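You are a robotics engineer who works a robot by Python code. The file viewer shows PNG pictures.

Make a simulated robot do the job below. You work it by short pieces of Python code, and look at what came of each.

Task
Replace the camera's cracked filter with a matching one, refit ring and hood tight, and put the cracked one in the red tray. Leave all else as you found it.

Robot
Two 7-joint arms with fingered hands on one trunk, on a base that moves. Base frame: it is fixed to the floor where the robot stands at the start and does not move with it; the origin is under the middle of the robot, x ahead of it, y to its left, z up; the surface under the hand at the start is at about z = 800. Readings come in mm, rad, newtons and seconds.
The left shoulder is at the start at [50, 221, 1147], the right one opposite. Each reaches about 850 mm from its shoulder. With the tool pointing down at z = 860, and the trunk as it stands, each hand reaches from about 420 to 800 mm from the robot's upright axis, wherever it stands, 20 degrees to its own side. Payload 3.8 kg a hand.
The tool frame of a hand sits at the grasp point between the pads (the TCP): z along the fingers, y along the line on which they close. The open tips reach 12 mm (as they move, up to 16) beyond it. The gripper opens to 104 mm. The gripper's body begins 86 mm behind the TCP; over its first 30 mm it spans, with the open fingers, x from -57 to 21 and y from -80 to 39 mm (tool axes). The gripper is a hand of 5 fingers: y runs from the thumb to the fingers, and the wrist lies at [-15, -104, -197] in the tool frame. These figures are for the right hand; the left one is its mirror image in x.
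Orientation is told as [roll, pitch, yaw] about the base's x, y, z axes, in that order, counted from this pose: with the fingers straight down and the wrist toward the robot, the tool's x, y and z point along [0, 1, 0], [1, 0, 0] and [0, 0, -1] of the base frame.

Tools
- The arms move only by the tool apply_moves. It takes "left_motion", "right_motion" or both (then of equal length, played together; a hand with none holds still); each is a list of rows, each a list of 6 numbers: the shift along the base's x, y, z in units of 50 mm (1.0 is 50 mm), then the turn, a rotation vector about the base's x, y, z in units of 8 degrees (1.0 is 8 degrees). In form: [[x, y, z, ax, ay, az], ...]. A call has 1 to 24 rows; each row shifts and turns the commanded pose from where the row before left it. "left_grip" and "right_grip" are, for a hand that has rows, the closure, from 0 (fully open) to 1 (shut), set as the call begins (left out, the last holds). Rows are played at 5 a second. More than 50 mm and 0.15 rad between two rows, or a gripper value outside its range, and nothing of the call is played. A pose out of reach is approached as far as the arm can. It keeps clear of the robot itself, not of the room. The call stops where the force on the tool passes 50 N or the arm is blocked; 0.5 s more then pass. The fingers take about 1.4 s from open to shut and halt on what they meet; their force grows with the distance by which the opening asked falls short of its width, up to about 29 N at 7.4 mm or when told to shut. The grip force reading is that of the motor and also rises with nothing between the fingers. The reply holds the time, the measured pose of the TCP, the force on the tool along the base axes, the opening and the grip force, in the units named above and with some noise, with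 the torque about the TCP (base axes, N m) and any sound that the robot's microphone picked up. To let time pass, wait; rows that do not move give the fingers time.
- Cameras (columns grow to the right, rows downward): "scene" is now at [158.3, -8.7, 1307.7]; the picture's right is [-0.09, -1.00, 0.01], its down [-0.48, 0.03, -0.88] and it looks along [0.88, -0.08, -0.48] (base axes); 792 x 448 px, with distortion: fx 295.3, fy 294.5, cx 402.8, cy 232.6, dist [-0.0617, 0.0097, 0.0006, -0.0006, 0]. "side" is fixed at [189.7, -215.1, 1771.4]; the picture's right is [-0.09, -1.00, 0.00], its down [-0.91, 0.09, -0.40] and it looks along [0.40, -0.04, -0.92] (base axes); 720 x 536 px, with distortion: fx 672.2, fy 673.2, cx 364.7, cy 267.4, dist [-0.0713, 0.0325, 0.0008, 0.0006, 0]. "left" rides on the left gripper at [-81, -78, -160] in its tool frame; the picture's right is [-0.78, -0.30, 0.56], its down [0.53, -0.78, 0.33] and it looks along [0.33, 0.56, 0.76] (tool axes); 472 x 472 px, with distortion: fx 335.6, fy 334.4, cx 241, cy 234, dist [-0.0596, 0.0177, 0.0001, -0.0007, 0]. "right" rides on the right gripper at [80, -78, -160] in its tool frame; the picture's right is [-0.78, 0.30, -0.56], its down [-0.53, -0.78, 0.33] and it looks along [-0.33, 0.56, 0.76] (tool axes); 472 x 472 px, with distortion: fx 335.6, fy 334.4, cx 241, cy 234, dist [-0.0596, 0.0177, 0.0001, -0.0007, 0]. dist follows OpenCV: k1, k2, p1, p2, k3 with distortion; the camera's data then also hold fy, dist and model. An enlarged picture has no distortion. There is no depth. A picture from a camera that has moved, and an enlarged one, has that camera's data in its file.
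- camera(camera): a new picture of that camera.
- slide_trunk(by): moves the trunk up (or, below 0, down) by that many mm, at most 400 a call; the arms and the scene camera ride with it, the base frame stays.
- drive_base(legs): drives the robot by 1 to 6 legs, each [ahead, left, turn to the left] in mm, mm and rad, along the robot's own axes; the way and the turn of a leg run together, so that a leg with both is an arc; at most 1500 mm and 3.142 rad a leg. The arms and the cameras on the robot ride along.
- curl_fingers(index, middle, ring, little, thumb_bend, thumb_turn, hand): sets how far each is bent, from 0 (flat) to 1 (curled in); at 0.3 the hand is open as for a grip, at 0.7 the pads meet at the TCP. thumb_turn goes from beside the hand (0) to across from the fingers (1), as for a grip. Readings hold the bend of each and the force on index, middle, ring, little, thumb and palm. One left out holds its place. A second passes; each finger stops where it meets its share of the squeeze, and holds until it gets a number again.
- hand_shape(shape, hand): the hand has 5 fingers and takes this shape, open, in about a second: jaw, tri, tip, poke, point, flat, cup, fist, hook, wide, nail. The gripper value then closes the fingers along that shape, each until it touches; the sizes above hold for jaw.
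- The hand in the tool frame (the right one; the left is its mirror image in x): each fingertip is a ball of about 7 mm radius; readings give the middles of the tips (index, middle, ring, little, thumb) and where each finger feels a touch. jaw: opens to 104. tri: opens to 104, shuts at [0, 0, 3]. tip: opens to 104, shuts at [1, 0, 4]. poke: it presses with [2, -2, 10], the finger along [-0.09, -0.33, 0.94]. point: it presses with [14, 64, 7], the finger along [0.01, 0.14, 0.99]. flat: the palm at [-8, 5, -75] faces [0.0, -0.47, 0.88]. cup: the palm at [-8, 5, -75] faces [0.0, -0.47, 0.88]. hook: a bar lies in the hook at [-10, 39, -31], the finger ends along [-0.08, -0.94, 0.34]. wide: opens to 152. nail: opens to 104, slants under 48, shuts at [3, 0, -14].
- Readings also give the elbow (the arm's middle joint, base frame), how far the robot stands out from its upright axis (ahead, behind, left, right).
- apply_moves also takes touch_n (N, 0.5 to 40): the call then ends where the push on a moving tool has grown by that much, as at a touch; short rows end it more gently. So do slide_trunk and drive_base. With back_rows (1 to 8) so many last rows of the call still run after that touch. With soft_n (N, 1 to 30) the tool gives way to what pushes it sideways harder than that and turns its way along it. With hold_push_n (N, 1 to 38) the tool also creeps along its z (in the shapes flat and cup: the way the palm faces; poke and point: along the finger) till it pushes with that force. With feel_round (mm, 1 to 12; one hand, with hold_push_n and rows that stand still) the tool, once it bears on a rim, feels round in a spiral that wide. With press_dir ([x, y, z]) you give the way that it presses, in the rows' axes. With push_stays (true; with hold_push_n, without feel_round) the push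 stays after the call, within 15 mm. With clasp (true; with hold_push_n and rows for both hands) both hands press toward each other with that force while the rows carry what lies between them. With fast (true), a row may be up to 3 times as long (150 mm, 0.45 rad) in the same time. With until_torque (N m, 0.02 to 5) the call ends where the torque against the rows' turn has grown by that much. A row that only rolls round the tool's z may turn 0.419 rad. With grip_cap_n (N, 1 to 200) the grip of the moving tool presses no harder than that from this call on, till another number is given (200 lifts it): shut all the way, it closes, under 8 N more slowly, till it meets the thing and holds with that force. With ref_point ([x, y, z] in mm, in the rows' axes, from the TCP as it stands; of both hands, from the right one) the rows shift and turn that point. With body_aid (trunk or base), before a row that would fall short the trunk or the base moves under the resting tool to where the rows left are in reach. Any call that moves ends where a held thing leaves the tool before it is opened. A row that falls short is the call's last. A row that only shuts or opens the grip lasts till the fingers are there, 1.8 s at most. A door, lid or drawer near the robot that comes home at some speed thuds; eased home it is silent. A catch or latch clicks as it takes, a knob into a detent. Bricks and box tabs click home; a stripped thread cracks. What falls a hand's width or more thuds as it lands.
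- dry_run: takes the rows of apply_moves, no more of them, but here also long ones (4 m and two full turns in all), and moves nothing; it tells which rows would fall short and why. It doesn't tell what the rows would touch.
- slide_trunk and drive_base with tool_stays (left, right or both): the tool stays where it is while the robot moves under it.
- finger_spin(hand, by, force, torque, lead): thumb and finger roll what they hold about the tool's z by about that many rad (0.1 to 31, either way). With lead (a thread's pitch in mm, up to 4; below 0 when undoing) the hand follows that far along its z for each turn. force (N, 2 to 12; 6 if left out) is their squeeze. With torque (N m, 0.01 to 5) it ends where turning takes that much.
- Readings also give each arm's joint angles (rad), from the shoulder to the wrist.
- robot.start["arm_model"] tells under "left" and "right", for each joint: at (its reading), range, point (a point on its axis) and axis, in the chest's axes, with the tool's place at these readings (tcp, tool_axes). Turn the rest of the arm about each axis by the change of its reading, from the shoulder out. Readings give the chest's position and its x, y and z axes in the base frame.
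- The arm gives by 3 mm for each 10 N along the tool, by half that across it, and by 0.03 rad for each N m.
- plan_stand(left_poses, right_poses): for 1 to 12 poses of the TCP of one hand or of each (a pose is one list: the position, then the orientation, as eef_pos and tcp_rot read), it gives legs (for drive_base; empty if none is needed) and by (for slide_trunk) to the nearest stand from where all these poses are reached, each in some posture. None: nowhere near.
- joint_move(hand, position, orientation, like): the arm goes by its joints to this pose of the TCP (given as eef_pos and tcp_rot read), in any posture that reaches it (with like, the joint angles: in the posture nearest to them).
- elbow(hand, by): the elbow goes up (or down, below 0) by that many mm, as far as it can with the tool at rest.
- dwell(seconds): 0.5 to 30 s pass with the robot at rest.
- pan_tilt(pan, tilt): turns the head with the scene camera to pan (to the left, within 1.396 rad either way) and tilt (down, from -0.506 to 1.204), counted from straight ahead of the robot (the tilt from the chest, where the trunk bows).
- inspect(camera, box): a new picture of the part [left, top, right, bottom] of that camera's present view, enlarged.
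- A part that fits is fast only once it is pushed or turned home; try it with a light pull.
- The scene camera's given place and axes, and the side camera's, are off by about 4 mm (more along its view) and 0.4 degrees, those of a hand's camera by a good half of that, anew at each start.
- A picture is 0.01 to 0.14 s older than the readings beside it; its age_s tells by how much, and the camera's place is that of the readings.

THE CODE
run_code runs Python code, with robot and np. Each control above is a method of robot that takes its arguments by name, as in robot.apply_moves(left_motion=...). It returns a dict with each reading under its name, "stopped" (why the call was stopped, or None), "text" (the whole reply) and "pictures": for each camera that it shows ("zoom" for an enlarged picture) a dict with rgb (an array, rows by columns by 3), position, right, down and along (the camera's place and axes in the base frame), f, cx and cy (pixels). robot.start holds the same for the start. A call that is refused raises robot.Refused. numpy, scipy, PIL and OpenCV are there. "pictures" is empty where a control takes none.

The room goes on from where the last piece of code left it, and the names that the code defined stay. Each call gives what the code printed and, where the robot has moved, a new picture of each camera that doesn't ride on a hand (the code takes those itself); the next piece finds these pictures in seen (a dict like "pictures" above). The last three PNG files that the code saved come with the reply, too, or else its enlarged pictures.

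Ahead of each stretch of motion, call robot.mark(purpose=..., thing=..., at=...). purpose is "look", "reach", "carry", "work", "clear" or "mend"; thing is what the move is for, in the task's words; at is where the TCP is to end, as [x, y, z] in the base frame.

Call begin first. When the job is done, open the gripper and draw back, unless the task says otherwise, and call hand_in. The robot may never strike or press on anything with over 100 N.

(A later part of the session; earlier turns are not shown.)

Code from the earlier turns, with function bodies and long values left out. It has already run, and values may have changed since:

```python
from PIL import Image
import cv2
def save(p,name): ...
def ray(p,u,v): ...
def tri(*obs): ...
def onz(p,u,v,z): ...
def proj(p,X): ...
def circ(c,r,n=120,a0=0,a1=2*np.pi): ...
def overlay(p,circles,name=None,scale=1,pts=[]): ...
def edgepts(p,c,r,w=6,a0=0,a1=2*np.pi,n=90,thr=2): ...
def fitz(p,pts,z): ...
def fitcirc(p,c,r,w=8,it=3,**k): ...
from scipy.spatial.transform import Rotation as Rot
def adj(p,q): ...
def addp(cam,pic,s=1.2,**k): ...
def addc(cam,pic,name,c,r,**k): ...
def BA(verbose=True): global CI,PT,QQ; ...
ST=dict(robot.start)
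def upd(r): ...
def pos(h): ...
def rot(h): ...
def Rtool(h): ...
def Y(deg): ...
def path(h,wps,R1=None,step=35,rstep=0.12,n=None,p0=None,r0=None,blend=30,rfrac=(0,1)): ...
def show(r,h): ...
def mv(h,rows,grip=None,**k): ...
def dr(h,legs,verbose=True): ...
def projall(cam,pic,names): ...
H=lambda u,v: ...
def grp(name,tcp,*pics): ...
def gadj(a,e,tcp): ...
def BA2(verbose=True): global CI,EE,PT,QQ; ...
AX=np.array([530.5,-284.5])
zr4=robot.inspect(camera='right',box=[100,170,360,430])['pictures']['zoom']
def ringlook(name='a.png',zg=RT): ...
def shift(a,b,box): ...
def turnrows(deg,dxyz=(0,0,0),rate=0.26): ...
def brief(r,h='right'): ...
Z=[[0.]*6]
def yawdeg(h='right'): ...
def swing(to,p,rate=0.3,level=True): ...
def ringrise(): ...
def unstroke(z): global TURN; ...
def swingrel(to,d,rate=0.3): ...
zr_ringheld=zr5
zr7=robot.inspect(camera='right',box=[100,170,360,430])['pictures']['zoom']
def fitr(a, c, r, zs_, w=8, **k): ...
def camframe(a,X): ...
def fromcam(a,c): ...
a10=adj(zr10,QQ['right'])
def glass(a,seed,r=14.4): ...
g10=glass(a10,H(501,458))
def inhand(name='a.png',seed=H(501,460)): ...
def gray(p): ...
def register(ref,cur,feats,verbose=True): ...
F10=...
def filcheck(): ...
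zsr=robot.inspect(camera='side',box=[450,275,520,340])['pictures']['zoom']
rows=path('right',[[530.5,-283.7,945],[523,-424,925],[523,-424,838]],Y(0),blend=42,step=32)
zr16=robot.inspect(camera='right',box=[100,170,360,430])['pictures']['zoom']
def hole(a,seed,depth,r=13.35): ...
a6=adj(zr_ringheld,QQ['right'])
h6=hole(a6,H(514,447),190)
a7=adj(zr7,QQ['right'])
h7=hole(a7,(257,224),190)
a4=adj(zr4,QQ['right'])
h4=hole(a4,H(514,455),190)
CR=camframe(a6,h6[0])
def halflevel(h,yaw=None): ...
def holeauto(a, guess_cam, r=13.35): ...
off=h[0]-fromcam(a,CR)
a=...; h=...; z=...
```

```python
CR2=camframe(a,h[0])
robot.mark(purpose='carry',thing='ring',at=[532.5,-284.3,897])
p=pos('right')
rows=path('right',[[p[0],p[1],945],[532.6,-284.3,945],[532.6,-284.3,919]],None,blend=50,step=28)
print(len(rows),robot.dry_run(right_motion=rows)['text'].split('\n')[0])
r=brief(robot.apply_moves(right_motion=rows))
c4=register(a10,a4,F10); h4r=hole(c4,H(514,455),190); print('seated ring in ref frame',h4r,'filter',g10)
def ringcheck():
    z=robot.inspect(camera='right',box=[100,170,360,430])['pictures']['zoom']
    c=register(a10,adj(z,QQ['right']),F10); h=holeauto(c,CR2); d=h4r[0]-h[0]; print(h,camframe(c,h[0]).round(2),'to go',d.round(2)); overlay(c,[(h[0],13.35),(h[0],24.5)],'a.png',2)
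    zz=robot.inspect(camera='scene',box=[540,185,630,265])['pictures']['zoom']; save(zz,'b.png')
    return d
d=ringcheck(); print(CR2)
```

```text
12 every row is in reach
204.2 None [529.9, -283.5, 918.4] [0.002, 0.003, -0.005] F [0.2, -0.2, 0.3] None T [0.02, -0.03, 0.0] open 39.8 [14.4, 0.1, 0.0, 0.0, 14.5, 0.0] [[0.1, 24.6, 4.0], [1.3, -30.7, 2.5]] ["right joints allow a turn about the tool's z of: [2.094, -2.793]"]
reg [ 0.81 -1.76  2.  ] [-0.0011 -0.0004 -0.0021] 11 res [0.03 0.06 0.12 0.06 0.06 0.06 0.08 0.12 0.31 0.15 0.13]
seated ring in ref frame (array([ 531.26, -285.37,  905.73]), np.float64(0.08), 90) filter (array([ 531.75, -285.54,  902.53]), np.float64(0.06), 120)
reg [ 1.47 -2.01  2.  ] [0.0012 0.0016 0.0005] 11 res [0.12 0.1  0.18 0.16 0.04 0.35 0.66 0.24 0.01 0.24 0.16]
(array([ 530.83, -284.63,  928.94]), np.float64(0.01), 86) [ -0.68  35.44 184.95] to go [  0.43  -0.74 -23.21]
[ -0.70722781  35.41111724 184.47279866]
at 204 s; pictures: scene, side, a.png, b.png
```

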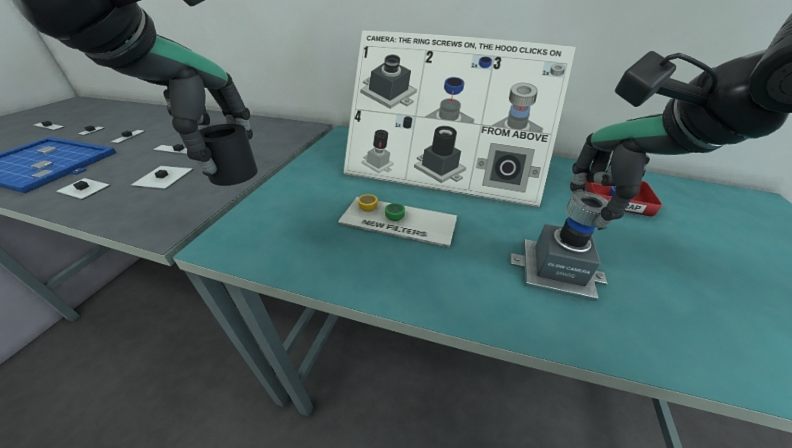

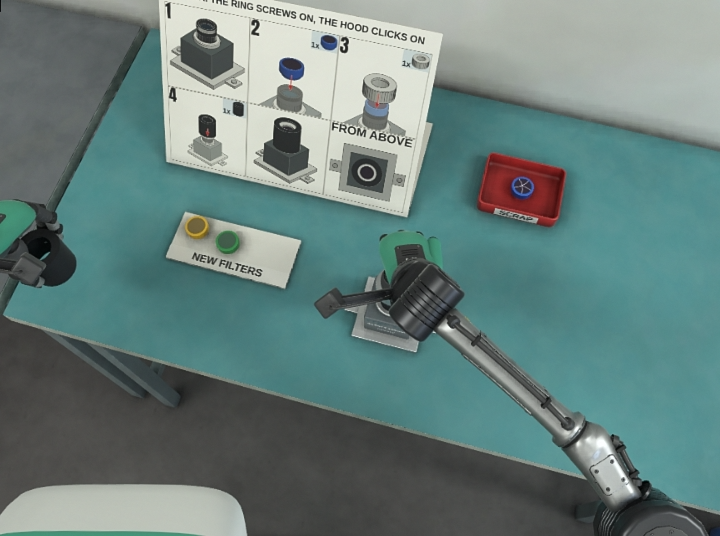

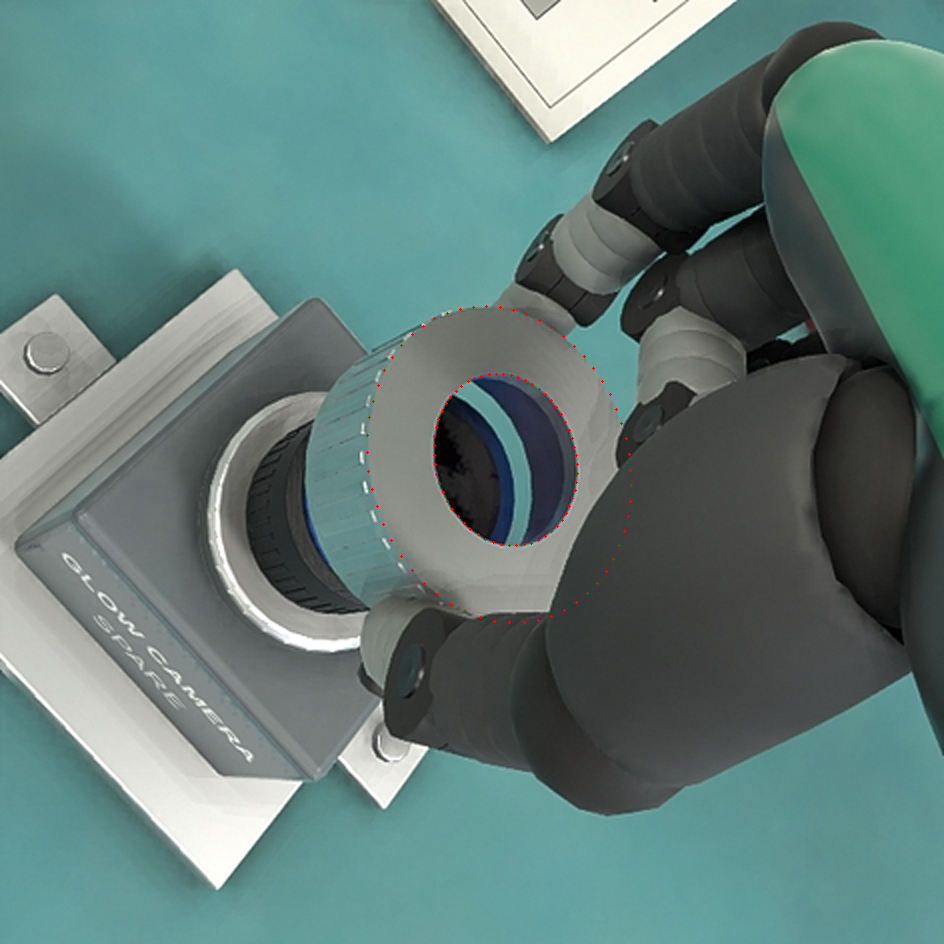

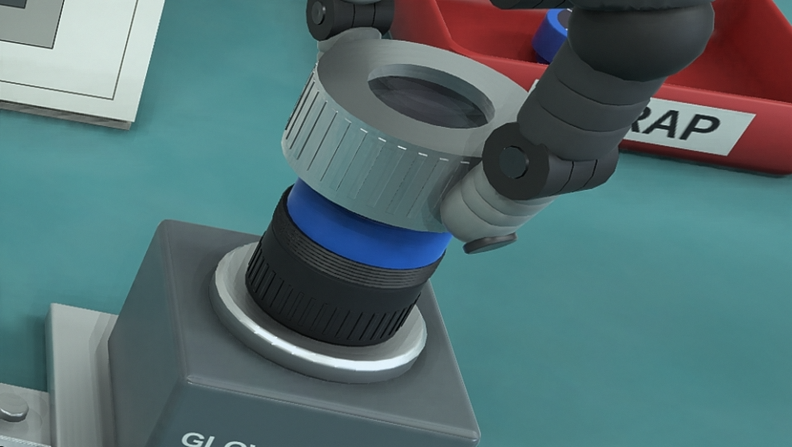

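```python
r=brief(robot.apply_moves(right_motion=[[.4/50,-.7/50,-2/50,0,0,0]]+[[0,0,-3/50,0,0,0]]*5+[[0,0,-1.5/50,0,0,0]]*5,touch_n=3))
d=ringcheck()
```

```text
206.8 stopped in row 10 (right hand): the force on the tool changed by as much as was asked; the commanded pose now lies on the row's line, as far along as the tool got [532.3, -284.7, 901.0] [0.002, 0.003, -0.005] F [-0.6, -0.7, 1.7] None T [0.01, 0.01, 0.02] open 39.8 [14.7, 0.0, 0.0, 0.0, 15.3, 0.0] [[-0.5, 26.6, 4.0], [1.3, -30.7, 2.5]] ["right joints allow a turn about the tool's z of: [2.269, -2.967]", "stopped in row 10 (right hand): the force on the tool changed by as much as was asked; the commanded pose now lies on the row's line, as far along as the tool got"]
reg [-0.02 -1.33  0.82] [ 0.0009  0.0003 -0.0015] 12 res [0.06 0.01 0.24 0.16 0.1  0.1  0.15 0.1  0.11 0.28 0.14 0.15]
(array([ 531.4 , -285.41,  909.71]), np.float64(0.07), 90) [8.0000e-02 3.5470e+01 1.8512e+02] to go [-0.14  0.04 -3.98]
at 207 s; pictures: scene, side, a.png, b.png
```

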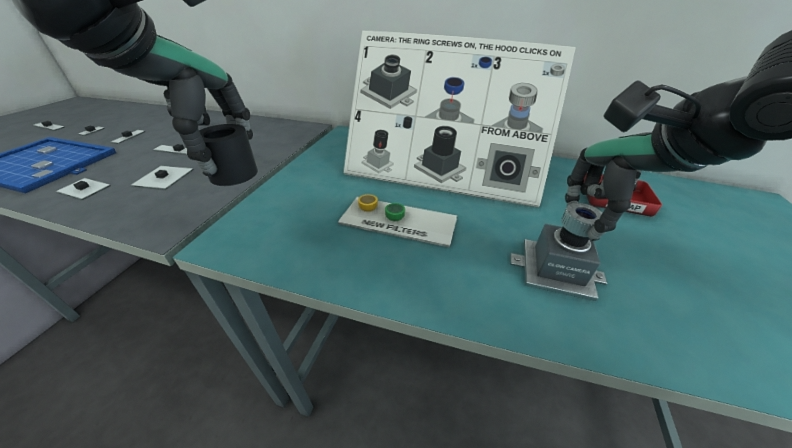

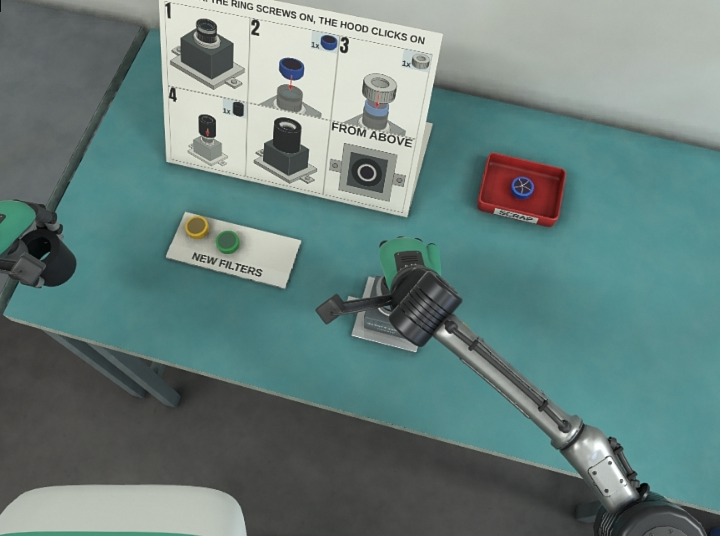

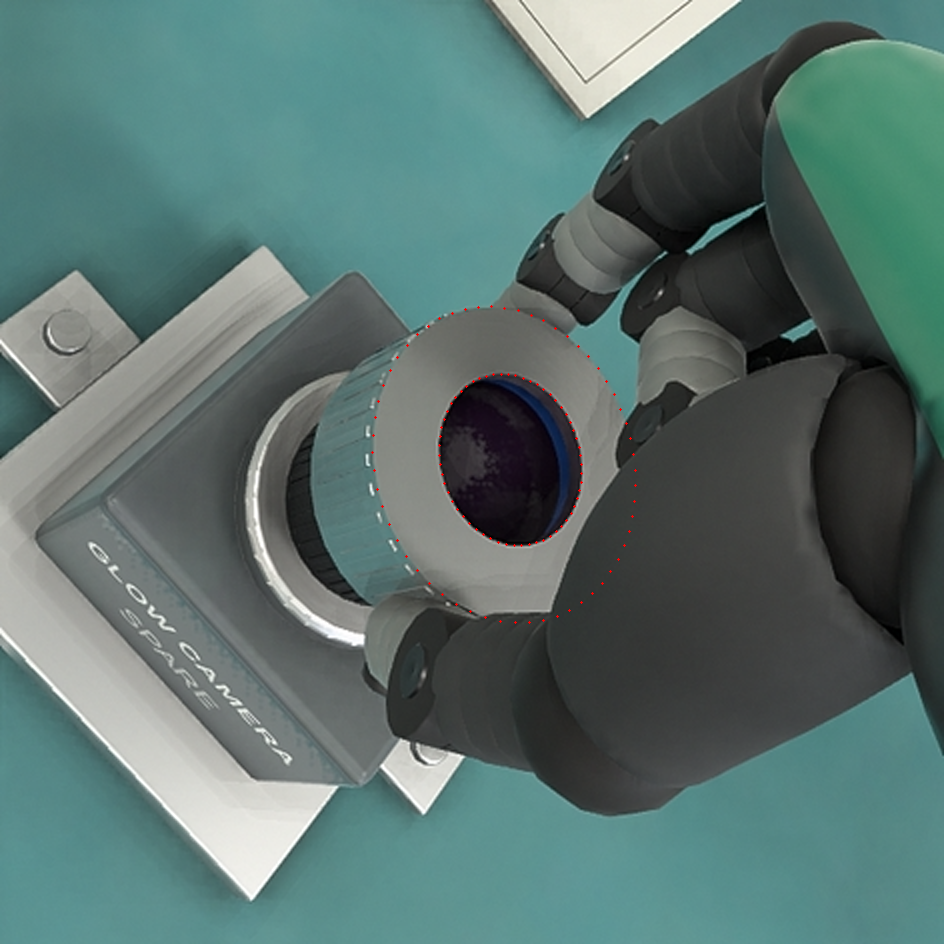

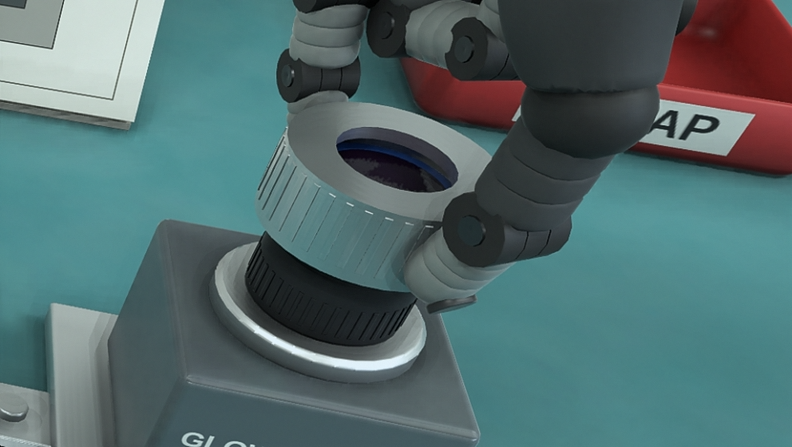

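```python
robot.mark(purpose='work',thing='ring',at=[530.5,-284,897])
r=brief(robot.apply_moves(right_motion=turnrows(-100,(0,0,0),rate=0.18),hold_push_n=5,until_torque=0.3,ref_point=[-2.2,0.3,0]))
TON=-yawdeg(); print(ST['right_joint angles'])
zr17=robot.inspect(camera='right',box=[100,170,360,430])['pictures']['zoom']; save(zr17,'a.png')
zz=robot.inspect(camera='scene',box=[540,185,630,265])['pictures']['zoom']; save(zz,'b.png')
```

```text
209.4 None [529.3, -285.3, 900.0] [0.009, 0.0, -1.747] F [1.5, 0.1, 4.4] None T [0.01, -0.01, 0.04] open 39.9 [15.9, 0.0, 0.1, 0.0, 15.7, 0.1] [[-0.5, 26.6, 4.0], [0.4, -29.9, 2.4]] ["right joints allow a turn about the tool's z of: [0.698, -4.887]"]
[-0.506, 2.389, 0.981, 1.766, 1.688, -1.969, 2.524]
at 209 s; pictures: scene, side, a.png, b.png
```

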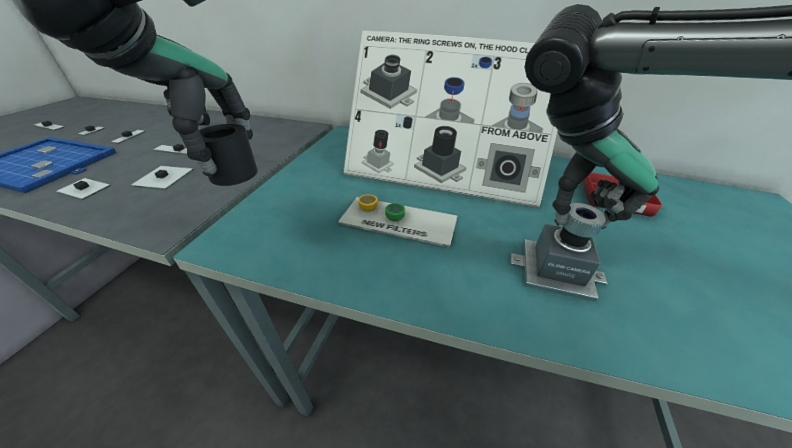

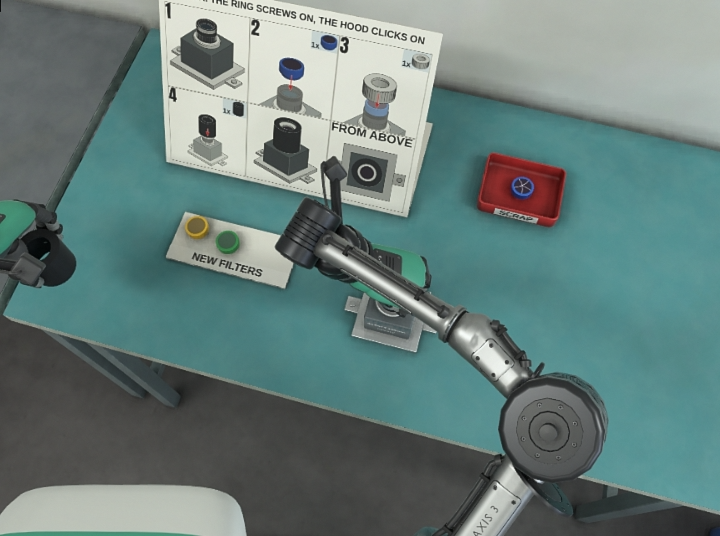

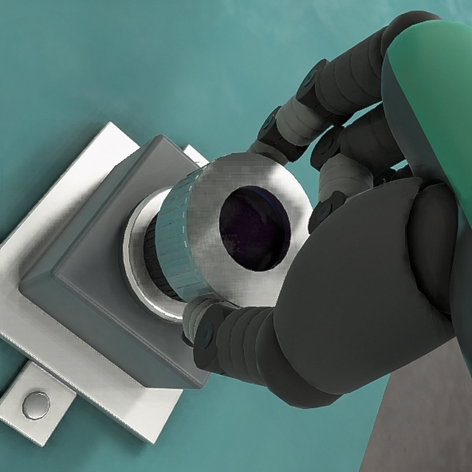

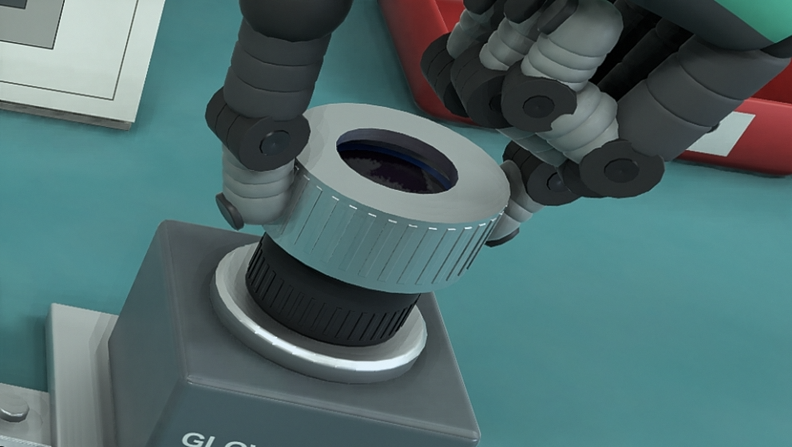

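```python
ZREF=zz
def ringdrop(name='b.png'):
    z=robot.inspect(camera='scene',box=[540,185,630,265])['pictures']['zoom']; save(z,name)
    b=shift(ZREF['rgb'],z['rgb'],(130,290,470,420)); s=shift(ZREF['rgb'],z['rgb'],(328,118,468,204))
    k=proj(ZREF,[[*AX,905],[*AX,904]]); k=k[1]-k[0]
    print('drop',round((s[1]-b[1])/k[1],2),'side px',round(s[0]-b[0],1),b[2],s[2]); return z
def onstroke(d,a0=110,a1=-95,tq=0.3):
    global TON
    brief(robot.apply_moves(right_motion=Z+swing(a0,pos('right')+np.array(d),level=False),right_grip=0.38))
    y0=yawdeg()
    brief(robot.apply_moves(right_motion=Z,right_grip=1.0))
    r=brief(robot.apply_moves(right_motion=turnrows(a1-a0,(0,0,0),rate=0.24),hold_push_n=4,until_torque=tq))
    TON+=y0-yawdeg(); print('turns on',round(TON/360,2)); ringdrop(); return r
print(robot.dry_run(right_motion=swing(110,pos('right'),level=False))['text'].split('\n')[0])
r=onstroke([0.3,1.0,0.5])
```

```text
every row is in reach
214.7 None [529.8, -285.4, 897.1] [-0.003, -0.003, 1.924] F [0.7, 0.8, 0.2] None T [0.02, 0.02, 0.0] open 65.9 [0.1, 0.0, 0.0, 0.0, 0.0, 0.0] [[0.4, 38.5, 4.1], [-0.5, -40.4, 2.5]] ["right joints allow a turn about the tool's z of: [4.363, -1.222]"]
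216.3 None [530.0, -285.0, 896.7] [0.001, -0.003, 1.922] F [0.2, 1.2, 0.5] [-0.16, 0.35, 0.17] T [0.0, -0.01, -0.01] open 42.0 [13.1, 0.0, 0.0, 0.0, 12.0, 0.0] [[0.1, 27.2, 4.5], [-0.2, -29.7, 3.3]] ["right joints allow a turn about the tool's z of: [4.363, -1.222]"]
220.0 None [531.0, -285.2, 894.9] [0.012, 0.001, -1.661] F [4.5, -1.8, 4.8] None T [-0.06, 0.01, 0.07] open 40.4 [15.2, 0.0, 0.1, 0.1, 14.5, 0.0] [[0.0, 26.6, 3.8], [0.3, -30.4, 3.2]] ["right joints allow a turn about the tool's z of: [0.698, -4.887]"]
turns on 0.85
drop 0.66 side px -1.6 0.98 0.95
at 220 s; pictures: scene, side, b.png
```

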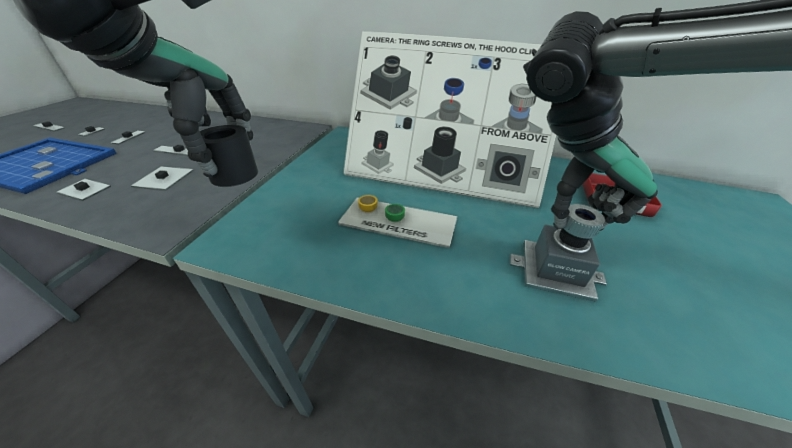

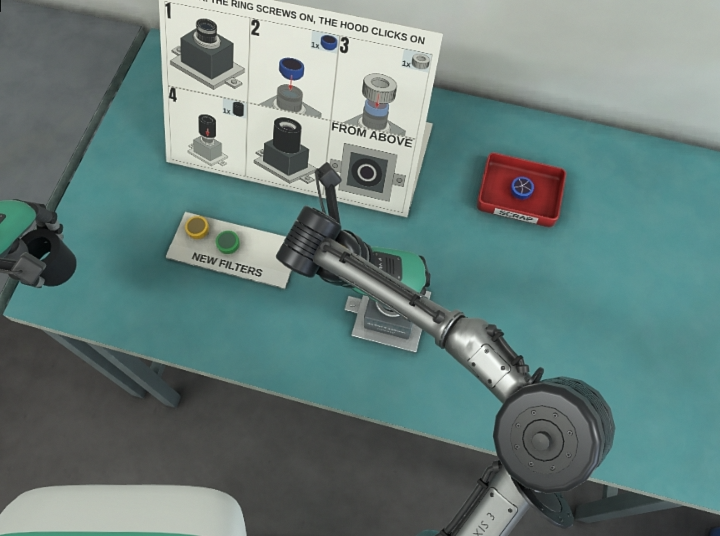

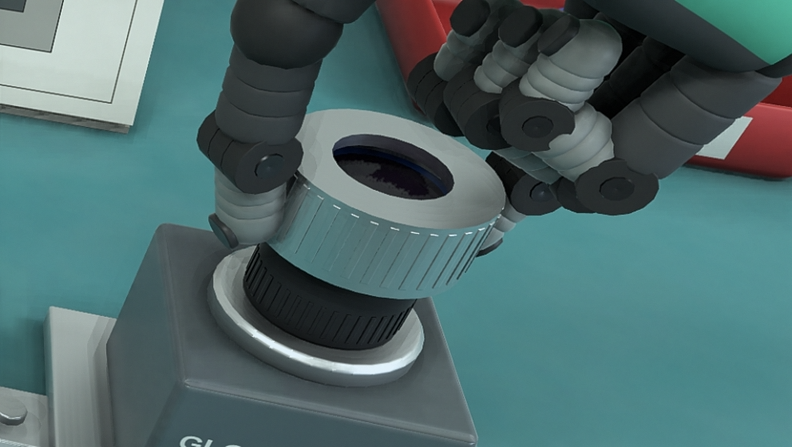

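```python
for i in range(3):
    dz=(899.0-.7*i)-(pos('right')[2]-1.5)
    r=onstroke([0.3 if i==0 else 0,0,dz])
    if r['stopped'] or np.hypot(*r['right_contact_force'][:2])>8: break
```

```text
224.4 None [529.2, -285.3, 899.5] [-0.004, -0.005, 1.924] F [0.0, -0.8, 0.4] None T [0.0, 0.03, -0.01] open 65.6 [0.1, 0.1, 0.0, 0.1, 0.1, 0.0] [[0.3, 38.8, 4.3], [0.0, -39.3, 4.1]] ["right joints allow a turn about the tool's z of: [4.363, -1.222]"]
225.9 None [529.3, -284.8, 899.2] [-0.003, -0.003, 1.919] F [-0.3, 0.7, 1.0] [-0.03, 0.39, 0.04] T [0.03, -0.01, 0.04] open 42.1 [13.5, 0.0, 0.0, 0.0, 12.3, 0.0] [[0.5, 28.2, 3.6], [-0.2, -28.6, 3.1]] ["right joints allow a turn about the tool's z of: [4.363, -1.222]"]
229.6 None [530.2, -285.1, 897.3] [0.007, -0.001, -1.656] F [4.5, 1.4, 2.7] None T [-0.03, -0.01, 0.04] open 39.6 [14.3, 0.0, 0.0, 0.0, 15.9, 0.0] [[0.4, 26.4, 3.9], [0.3, -29.9, 3.3]] ["right joints allow a turn about the tool's z of: [0.698, -4.887]"]
turns on 1.42
drop 1.5 side px -2.8 0.95 0.95
234.0 None [529.0, -284.8, 899.3] [-0.002, -0.003, 1.919] F [-0.3, -0.6, 0.7] None T [0.02, 0.04, 0.03] open 66.9 [0.0, 0.0, 0.1, 0.0, 0.1, 0.0] [[0.0, 38.8, 4.4], [0.0, -39.8, 3.2]] ["right joints allow a turn about the tool's z of: [4.363, -1.222]"]
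235.5 None [529.3, -284.4, 899.0] [0.0, -0.002, 1.917] F [0.9, 1.0, -0.6] [-0.16, 0.21, 0.23] T [0.03, 0.0, 0.01] open 42.6 [12.1, 0.0, 0.1, 0.0, 11.4, 0.0] [[1.5, 28.1, 4.0], [0.9, -28.5, 2.8]] ["right joints allow a turn about the tool's z of: [4.363, -1.222]"]
239.1 None [530.4, -284.4, 896.7] [0.009, 0.001, -1.656] F [4.2, 2.2, 5.3] None T [0.03, -0.01, 0.04] open 42.3 [14.1, 0.0, 0.0, 0.1, 15.9, 0.1] [[0.2, 26.7, 4.2], [0.3, -29.6, 3.2]] ["right joints allow a turn about the tool's z of: [0.698, -4.887]"]
turns on 1.99
drop 2.25 side px -3.9 0.94 0.92
243.6 None [528.4, -284.8, 898.6] [-0.002, -0.003, 1.914] F [-0.6, 0.0, 0.1] None T [-0.01, 0.01, -0.01] open 64.9 [0.1, 0.1, 0.1, 0.0, 0.1, 0.1] [[0.0, 38.5, 4.3], [-0.3, -39.7, 2.8]] ["right joints allow a turn about the tool's z of: [4.363, -1.222]"]
245.6 None [528.3, -284.9, 898.4] [0.0, -0.001, 1.914] F [-1.4, 0.3, 0.2] [-0.61, 0.32, 0.24] T [-0.01, 0.0, -0.05] open 41.9 [13.7, 0.0, 0.0, 0.0, 13.3, 0.0] [[-0.2, 27.6, 3.7], [-0.3, -30.0, 3.0]] ["right joints allow a turn about the tool's z of: [4.363, -1.222]"]
249.3 None [532.1, -284.7, 896.7] [0.012, 0.001, -1.665] F [4.8, -0.3, 4.6] None T [-0.03, -0.01, 0.04] open 42.0 [14.9, 0.0, 0.0, 0.0, 14.0, 0.1] [[1.4, 27.9, 3.8], [1.4, -29.6, 2.6]] ["right joints allow a turn about the tool's z of: [0.698, -4.887]"]
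turns on 2.56
drop 2.64 side px -6.0 0.94 0.84
at 249 s; pictures: scene, side, b.png
```

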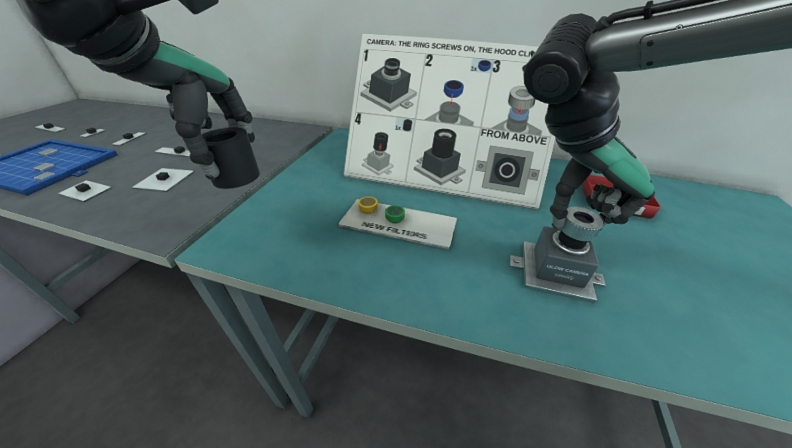

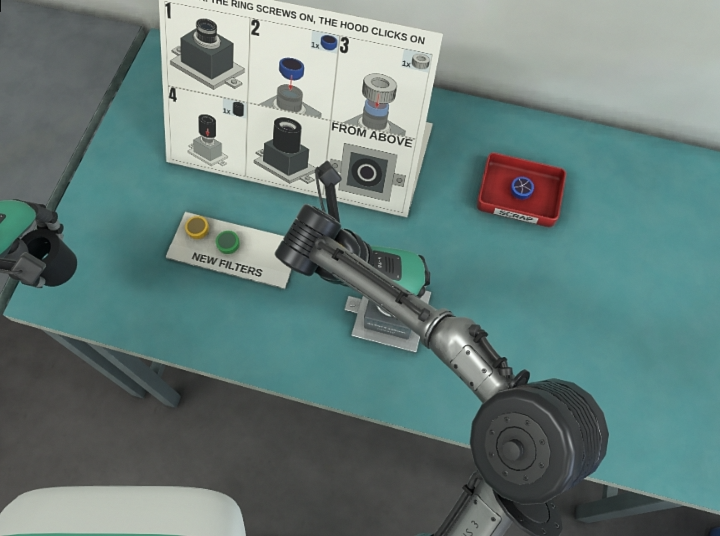

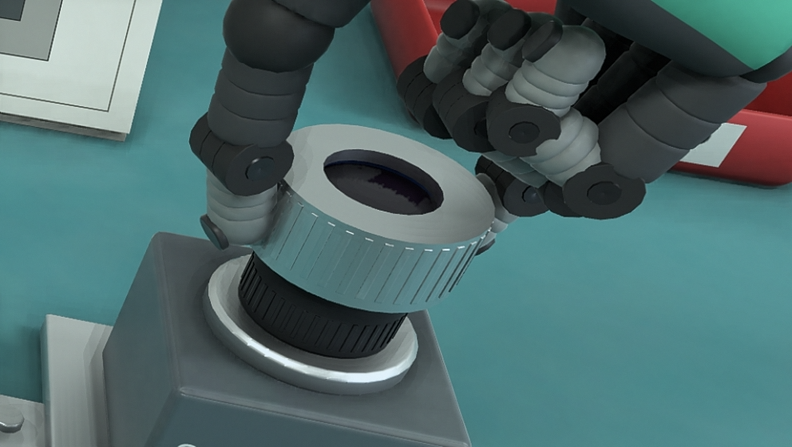

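```python
def onstroke2(d,a0=110,a1=-95,tq=0.2,rate=0.16):
    global TON
    brief(robot.apply_moves(right_motion=Z+swing(a0,pos('right')+np.array(d),level=False),right_grip=0.38))
    y0=yawdeg()
    brief(robot.apply_moves(right_motion=Z,right_grip=1.0,grip_cap_n=11))
    r=brief(robot.apply_moves(right_motion=turnrows(a1-a0,(0,0,-0.4),rate=rate),until_torque=tq))
    TON+=y0-yawdeg(); print('turns on',round(TON/360,2)); ringdrop(); return r
r=onstroke2([0.4,0,897.0-(pos('right')[2]-1.5)])
save(robot.inspect(camera='right',box=[100,170,360,430])['pictures']['zoom'],'a.png')
```

```text
253.8 None [529.4, -285.2, 894.8] [-0.003, 0.0, 1.923] F [0.3, 0.5, 0.0] None T [0.03, 0.04, 0.04] open 66.6 [0.1, 0.1, 0.0, 0.0, 0.0, 0.0] [[-0.6, 39.1, 4.2], [0.3, -41.2, 3.2]] ["right joints allow a turn about the tool's z of: [4.363, -1.222]"]
255.8 None [529.5, -284.9, 894.4] [-0.004, 0.001, 1.917] F [-0.8, 0.5, -0.6] [-0.28, 0.54, 0.16] T [0.02, 0.04, -0.01] open 43.1 [11.2, 0.1, 0.1, 0.0, 9.6, 0.1] [[0.6, 27.7, 4.5], [0.9, -30.1, 3.5]] ["right joints allow a turn about the tool's z of: [4.363, -1.222]"]
261.0 None [531.6, -286.4, 895.0] [0.009, -0.008, -1.655] F [2.2, -0.5, 0.6] None T [0.01, -0.01, 0.04] open 40.5 [10.7, 0.0, 0.0, 0.0, 10.2, 0.0] [[-0.3, 27.1, 3.5], [0.9, -30.1, 3.5]] ["right joints allow a turn about the tool's z of: [0.698, -4.887]"]
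turns on 3.13
drop -9.57 side px 31.4 0.93 0.1
at 261 s; pictures: scene, side, b.png, a.png
```

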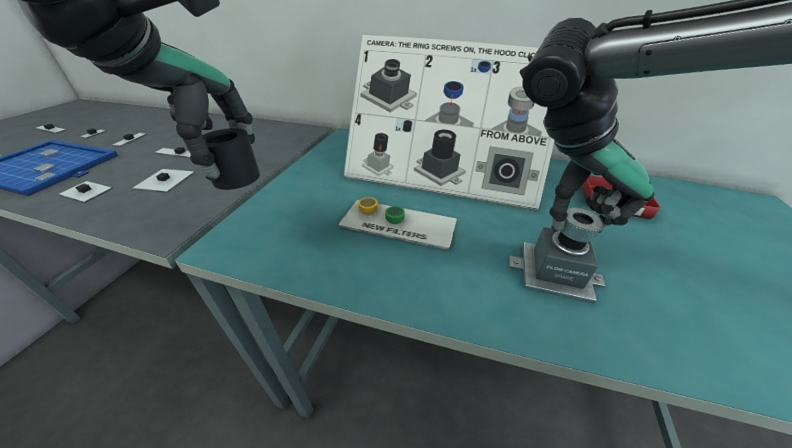

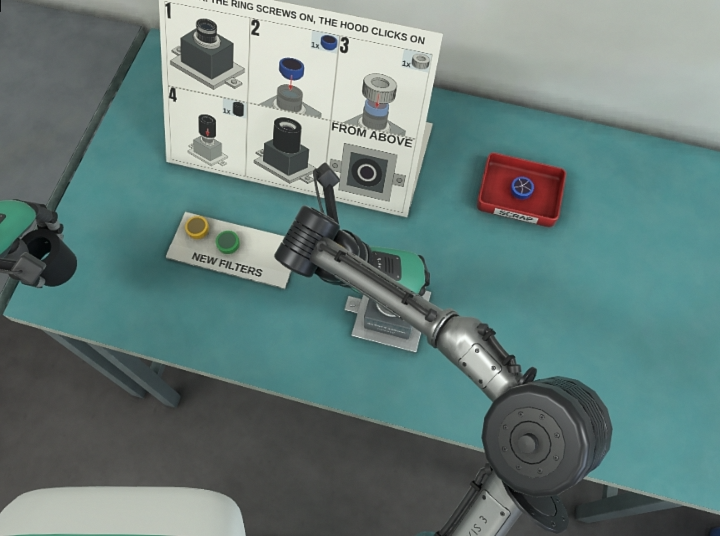

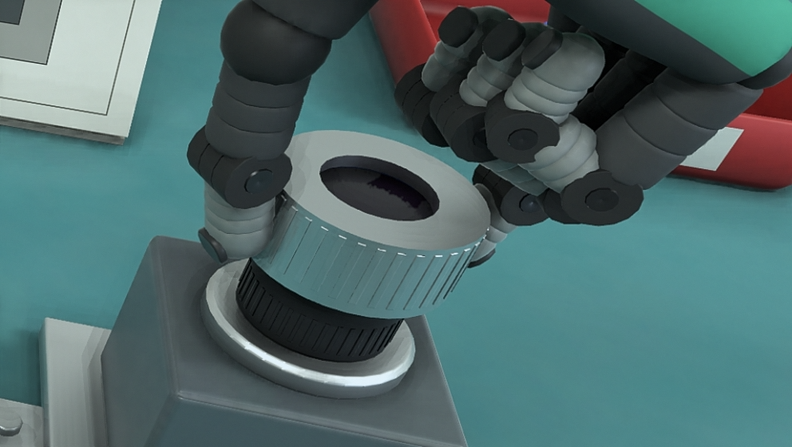

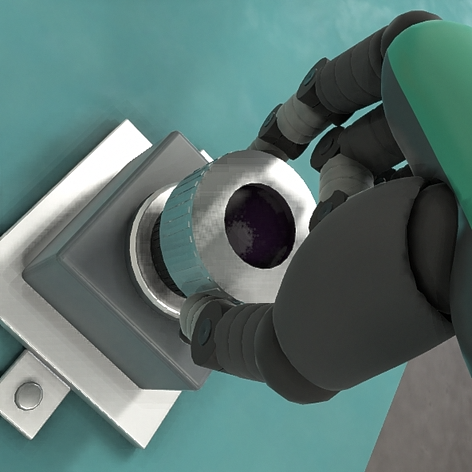

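```python
ZREF=robot.inspect(camera='scene',box=[540,185,630,265])['pictures']['zoom']
def ringdrop(name='b.png'):
    z=robot.inspect(camera='scene',box=[540,185,630,265])['pictures']['zoom']; save(z,name)
    b=shift(ZREF['rgb'],z['rgb'],(120,290,460,420)); s=shift(ZREF['rgb'],z['rgb'],(312,146,448,230))
    k=proj(ZREF,[[*AX,905],[*AX,904]]); k=k[1]-k[0]
    print('drop',round((s[1]-b[1])/k[1],2),'side px',round(s[0]-b[0],1),b[2],s[2]); return z
r=onstroke2([0.2,0,2.5])
save(robot.inspect(camera='right',box=[100,170,360,430])['pictures']['zoom'],'a.png')
```

```text
265.1 None [528.6, -284.6, 898.8] [-0.003, -0.001, 1.922] F [1.0, -0.4, 0.9] None T [0.01, -0.03, -0.04] open 66.2 [0.0, 0.0, 0.1, 0.0, 0.0, 0.0] [[0.3, 39.4, 3.9], [0.0, -40.7, 2.7]] ["right joints allow a turn about the tool's z of: [4.363, -1.222]"]
266.7 None [528.5, -284.1, 898.4] [-0.001, 0.001, 1.92] F [-1.3, 0.0, 0.5] [-0.16, 0.32, 0.0] T [0.05, -0.01, 0.01] open 42.6 [9.3, 0.0, 0.0, 0.0, 8.0, 0.0] [[-0.9, 28.3, 3.1], [0.2, -28.7, 2.7]] ["right joints allow a turn about the tool's z of: [4.363, -1.222]"]
272.0 None [530.1, -284.7, 899.0] [0.002, -0.002, -1.66] F [3.5, -0.1, 1.7] None T [-0.02, -0.04, 0.03] open 41.6 [10.6, 0.1, 0.0, 0.0, 10.3, 0.1] [[1.4, 28.5, 4.0], [0.9, -29.1, 3.2]] ["right joints allow a turn about the tool's z of: [0.698, -4.887]"]
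turns on 3.7
drop 0.18 side px -0.1 0.95 0.96
at 272 s; pictures: scene, side, b.png, a.png
```

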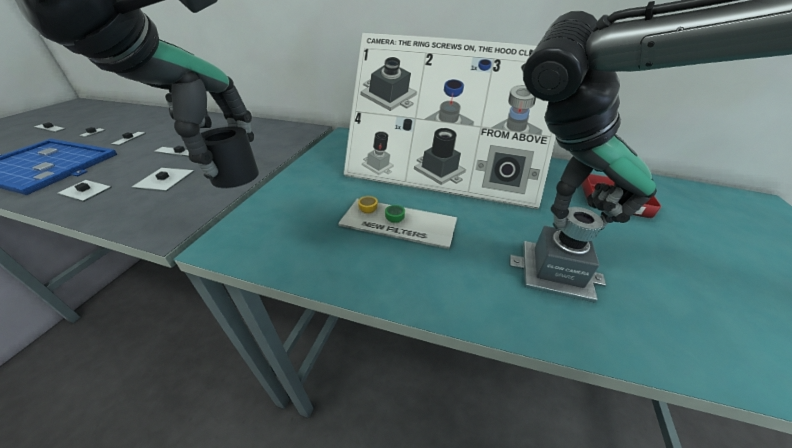

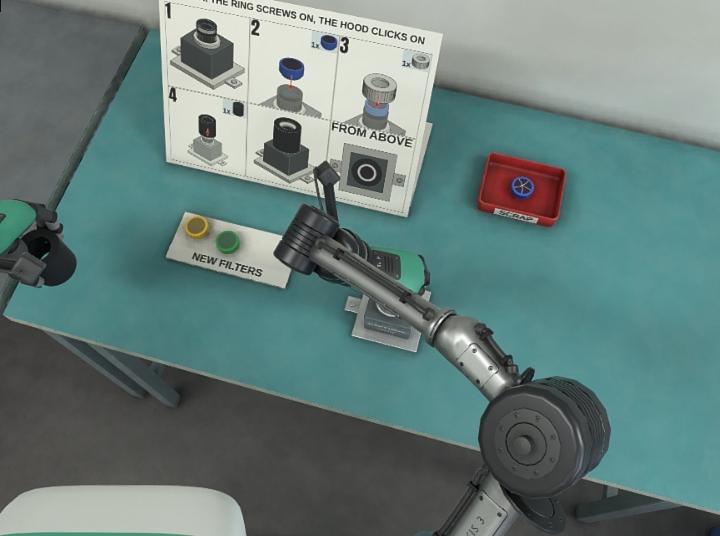

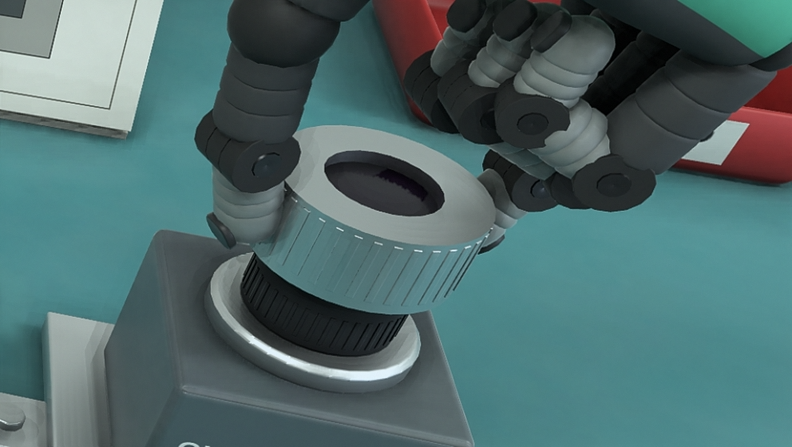

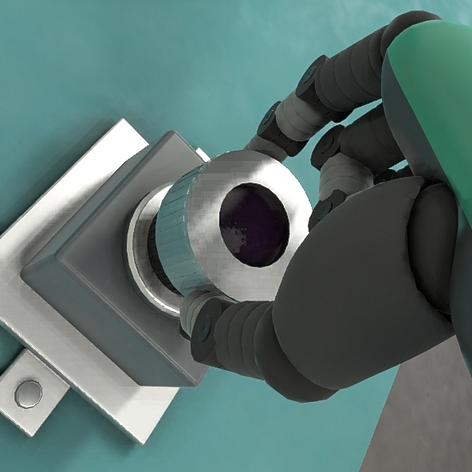

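```python
r=onstroke2([0.3,0,-0.8],a0=90,a1=-90,rate=0.14)
save(robot.inspect(camera='right',box=[100,170,360,430])['pictures']['zoom'],'a.png')
```

```text
276.6 None [529.1, -285.3, 896.7] [0.003, -0.006, 1.574] F [0.5, -0.1, 0.3] None T [-0.02, 0.03, 0.0] open 67.4 [0.0, 0.0, 0.1, 0.0, 0.1, 0.0] [[0.3, 39.2, 4.3], [-0.4, -40.4, 3.7]] ["right joints allow a turn about the tool's z of: [4.014, -1.571]"]
278.6 None [528.8, -284.4, 895.7] [0.003, -0.004, 1.576] F [-0.4, 1.8, 0.7] [0.28, 0.49, 0.1] T [-0.01, -0.01, -0.03] open 41.4 [11.5, 0.1, 0.1, 0.0, 9.7, 0.0] [[0.3, 26.8, 3.7], [0.1, -30.1, 3.3]] ["right joints allow a turn about the tool's z of: [4.014, -1.571]"]
283.9 stopped in row 23 (right hand): the torque grew by the amount asked; the commanded pose is now the measured one [529.9, -285.7, 895.5] [0.008, -0.002, -1.289] F [0.5, -0.9, -0.2] None T [-0.04, -0.02, 0.17] open 41.3 [11.0, 0.1, 0.0, 0.0, 10.5, 0.0] [[1.3, 27.0, 3.8], [-2.4, -30.4, 2.5]] ["right joints allow a turn about the tool's z of: [1.047, -4.538]", 'stopped in row 23 (right hand): the torque grew by the amount asked; the commanded pose is now the measured one']
turns on 4.15
drop 0.95 side px -2.1 0.9 0.75
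at 284 s; pictures: scene, side, b.png, a.png
```

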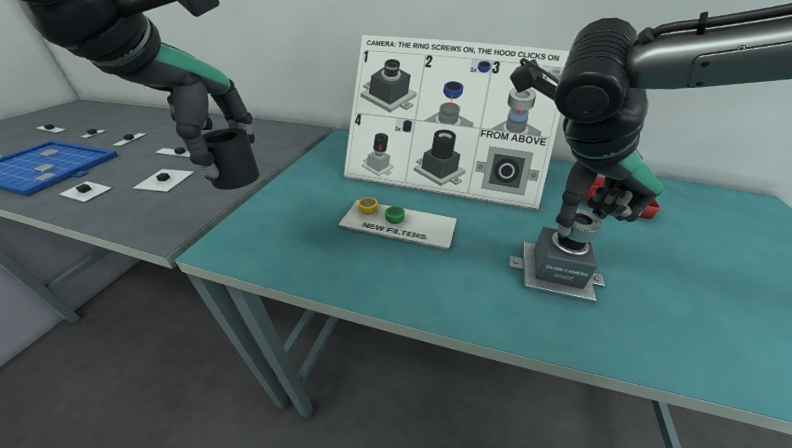

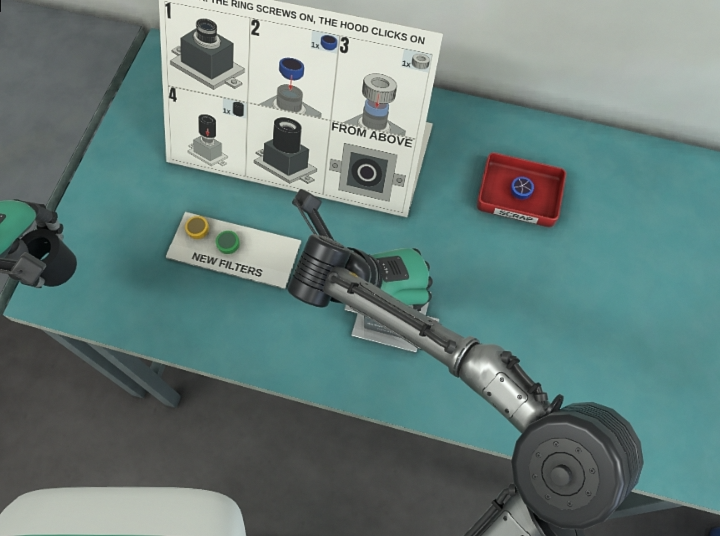

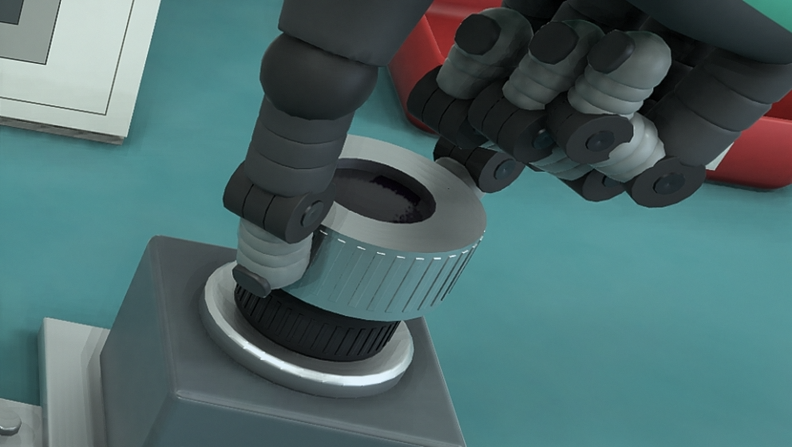

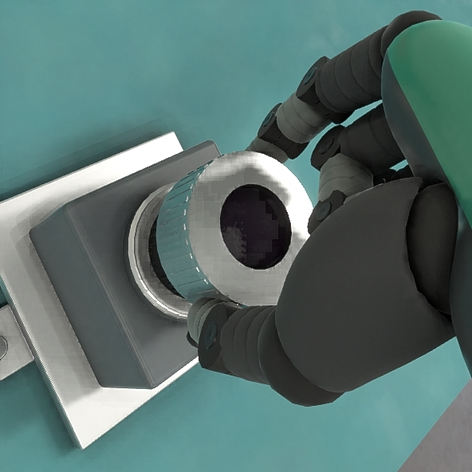

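```python
def ribs():
    z=robot.inspect(camera='scene',box=[540,185,630,265])['pictures']['zoom']; return z
zA=ribs()
def ribshift(zA,zB):
    b=shift(zA['rgb'],zB['rgb'],(120,330,460,420)); 
    A=gray(zA);B=gray(zB); hp=lambda I:I-cv2.GaussianBlur(I,(0,0),3)
    A,B=hp(A),hp(B); m=11
    res=cv2.matchTemplate(B[262-2:300+2,345-m:415+m],A[262:300,345:415],cv2.TM_CCOEFF_NORMED)
    res=cv2.resize(res,None,fx=10,fy=10,interpolation=cv2.INTER_CUBIC); row=res[int(np.clip((2+b[1]+.5)*10,0,res.shape[0]-1))]
    return round((row.argmax()+.5)/10-.5-m-b[0],1),round(float(row.max()),2),b
r=brief(robot.apply_moves(right_motion=[[0,0,0,0,0,-.2]]*8+Z*2,right_grip=1.0,grip_cap_n=18,until_torque=0.2))
zB=ribs(); print(ribshift(zA,zB))
Image.fromarray(np.hstack([cv2.resize(z['rgb'][130:350,230:510],None,fx=2.5,fy=2.5,interpolation=cv2.INTER_CUBIC) for z in (zA,zB)])).save('a.png')
```

```text
287.9 None [529.0, -286.7, 895.6] [0.008, -0.004, -1.508] F [-1.1, 0.1, 0.3] [-0.62, -0.23, 0.49] T [0.0, -0.01, 0.39] open 38.2 [17.7, 0.1, 0.0, 0.0, 17.6, 0.0] [[-0.9, 25.3, 2.9], [-1.4, -30.6, 2.7]] ["right joints allow a turn about the tool's z of: [0.873, -4.712]"]
(np.float64(-3.6), 0.78, (np.float64(1.85), np.float64(-1.45), 1.01))
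at 288 s; pictures: scene, side, a.png
```

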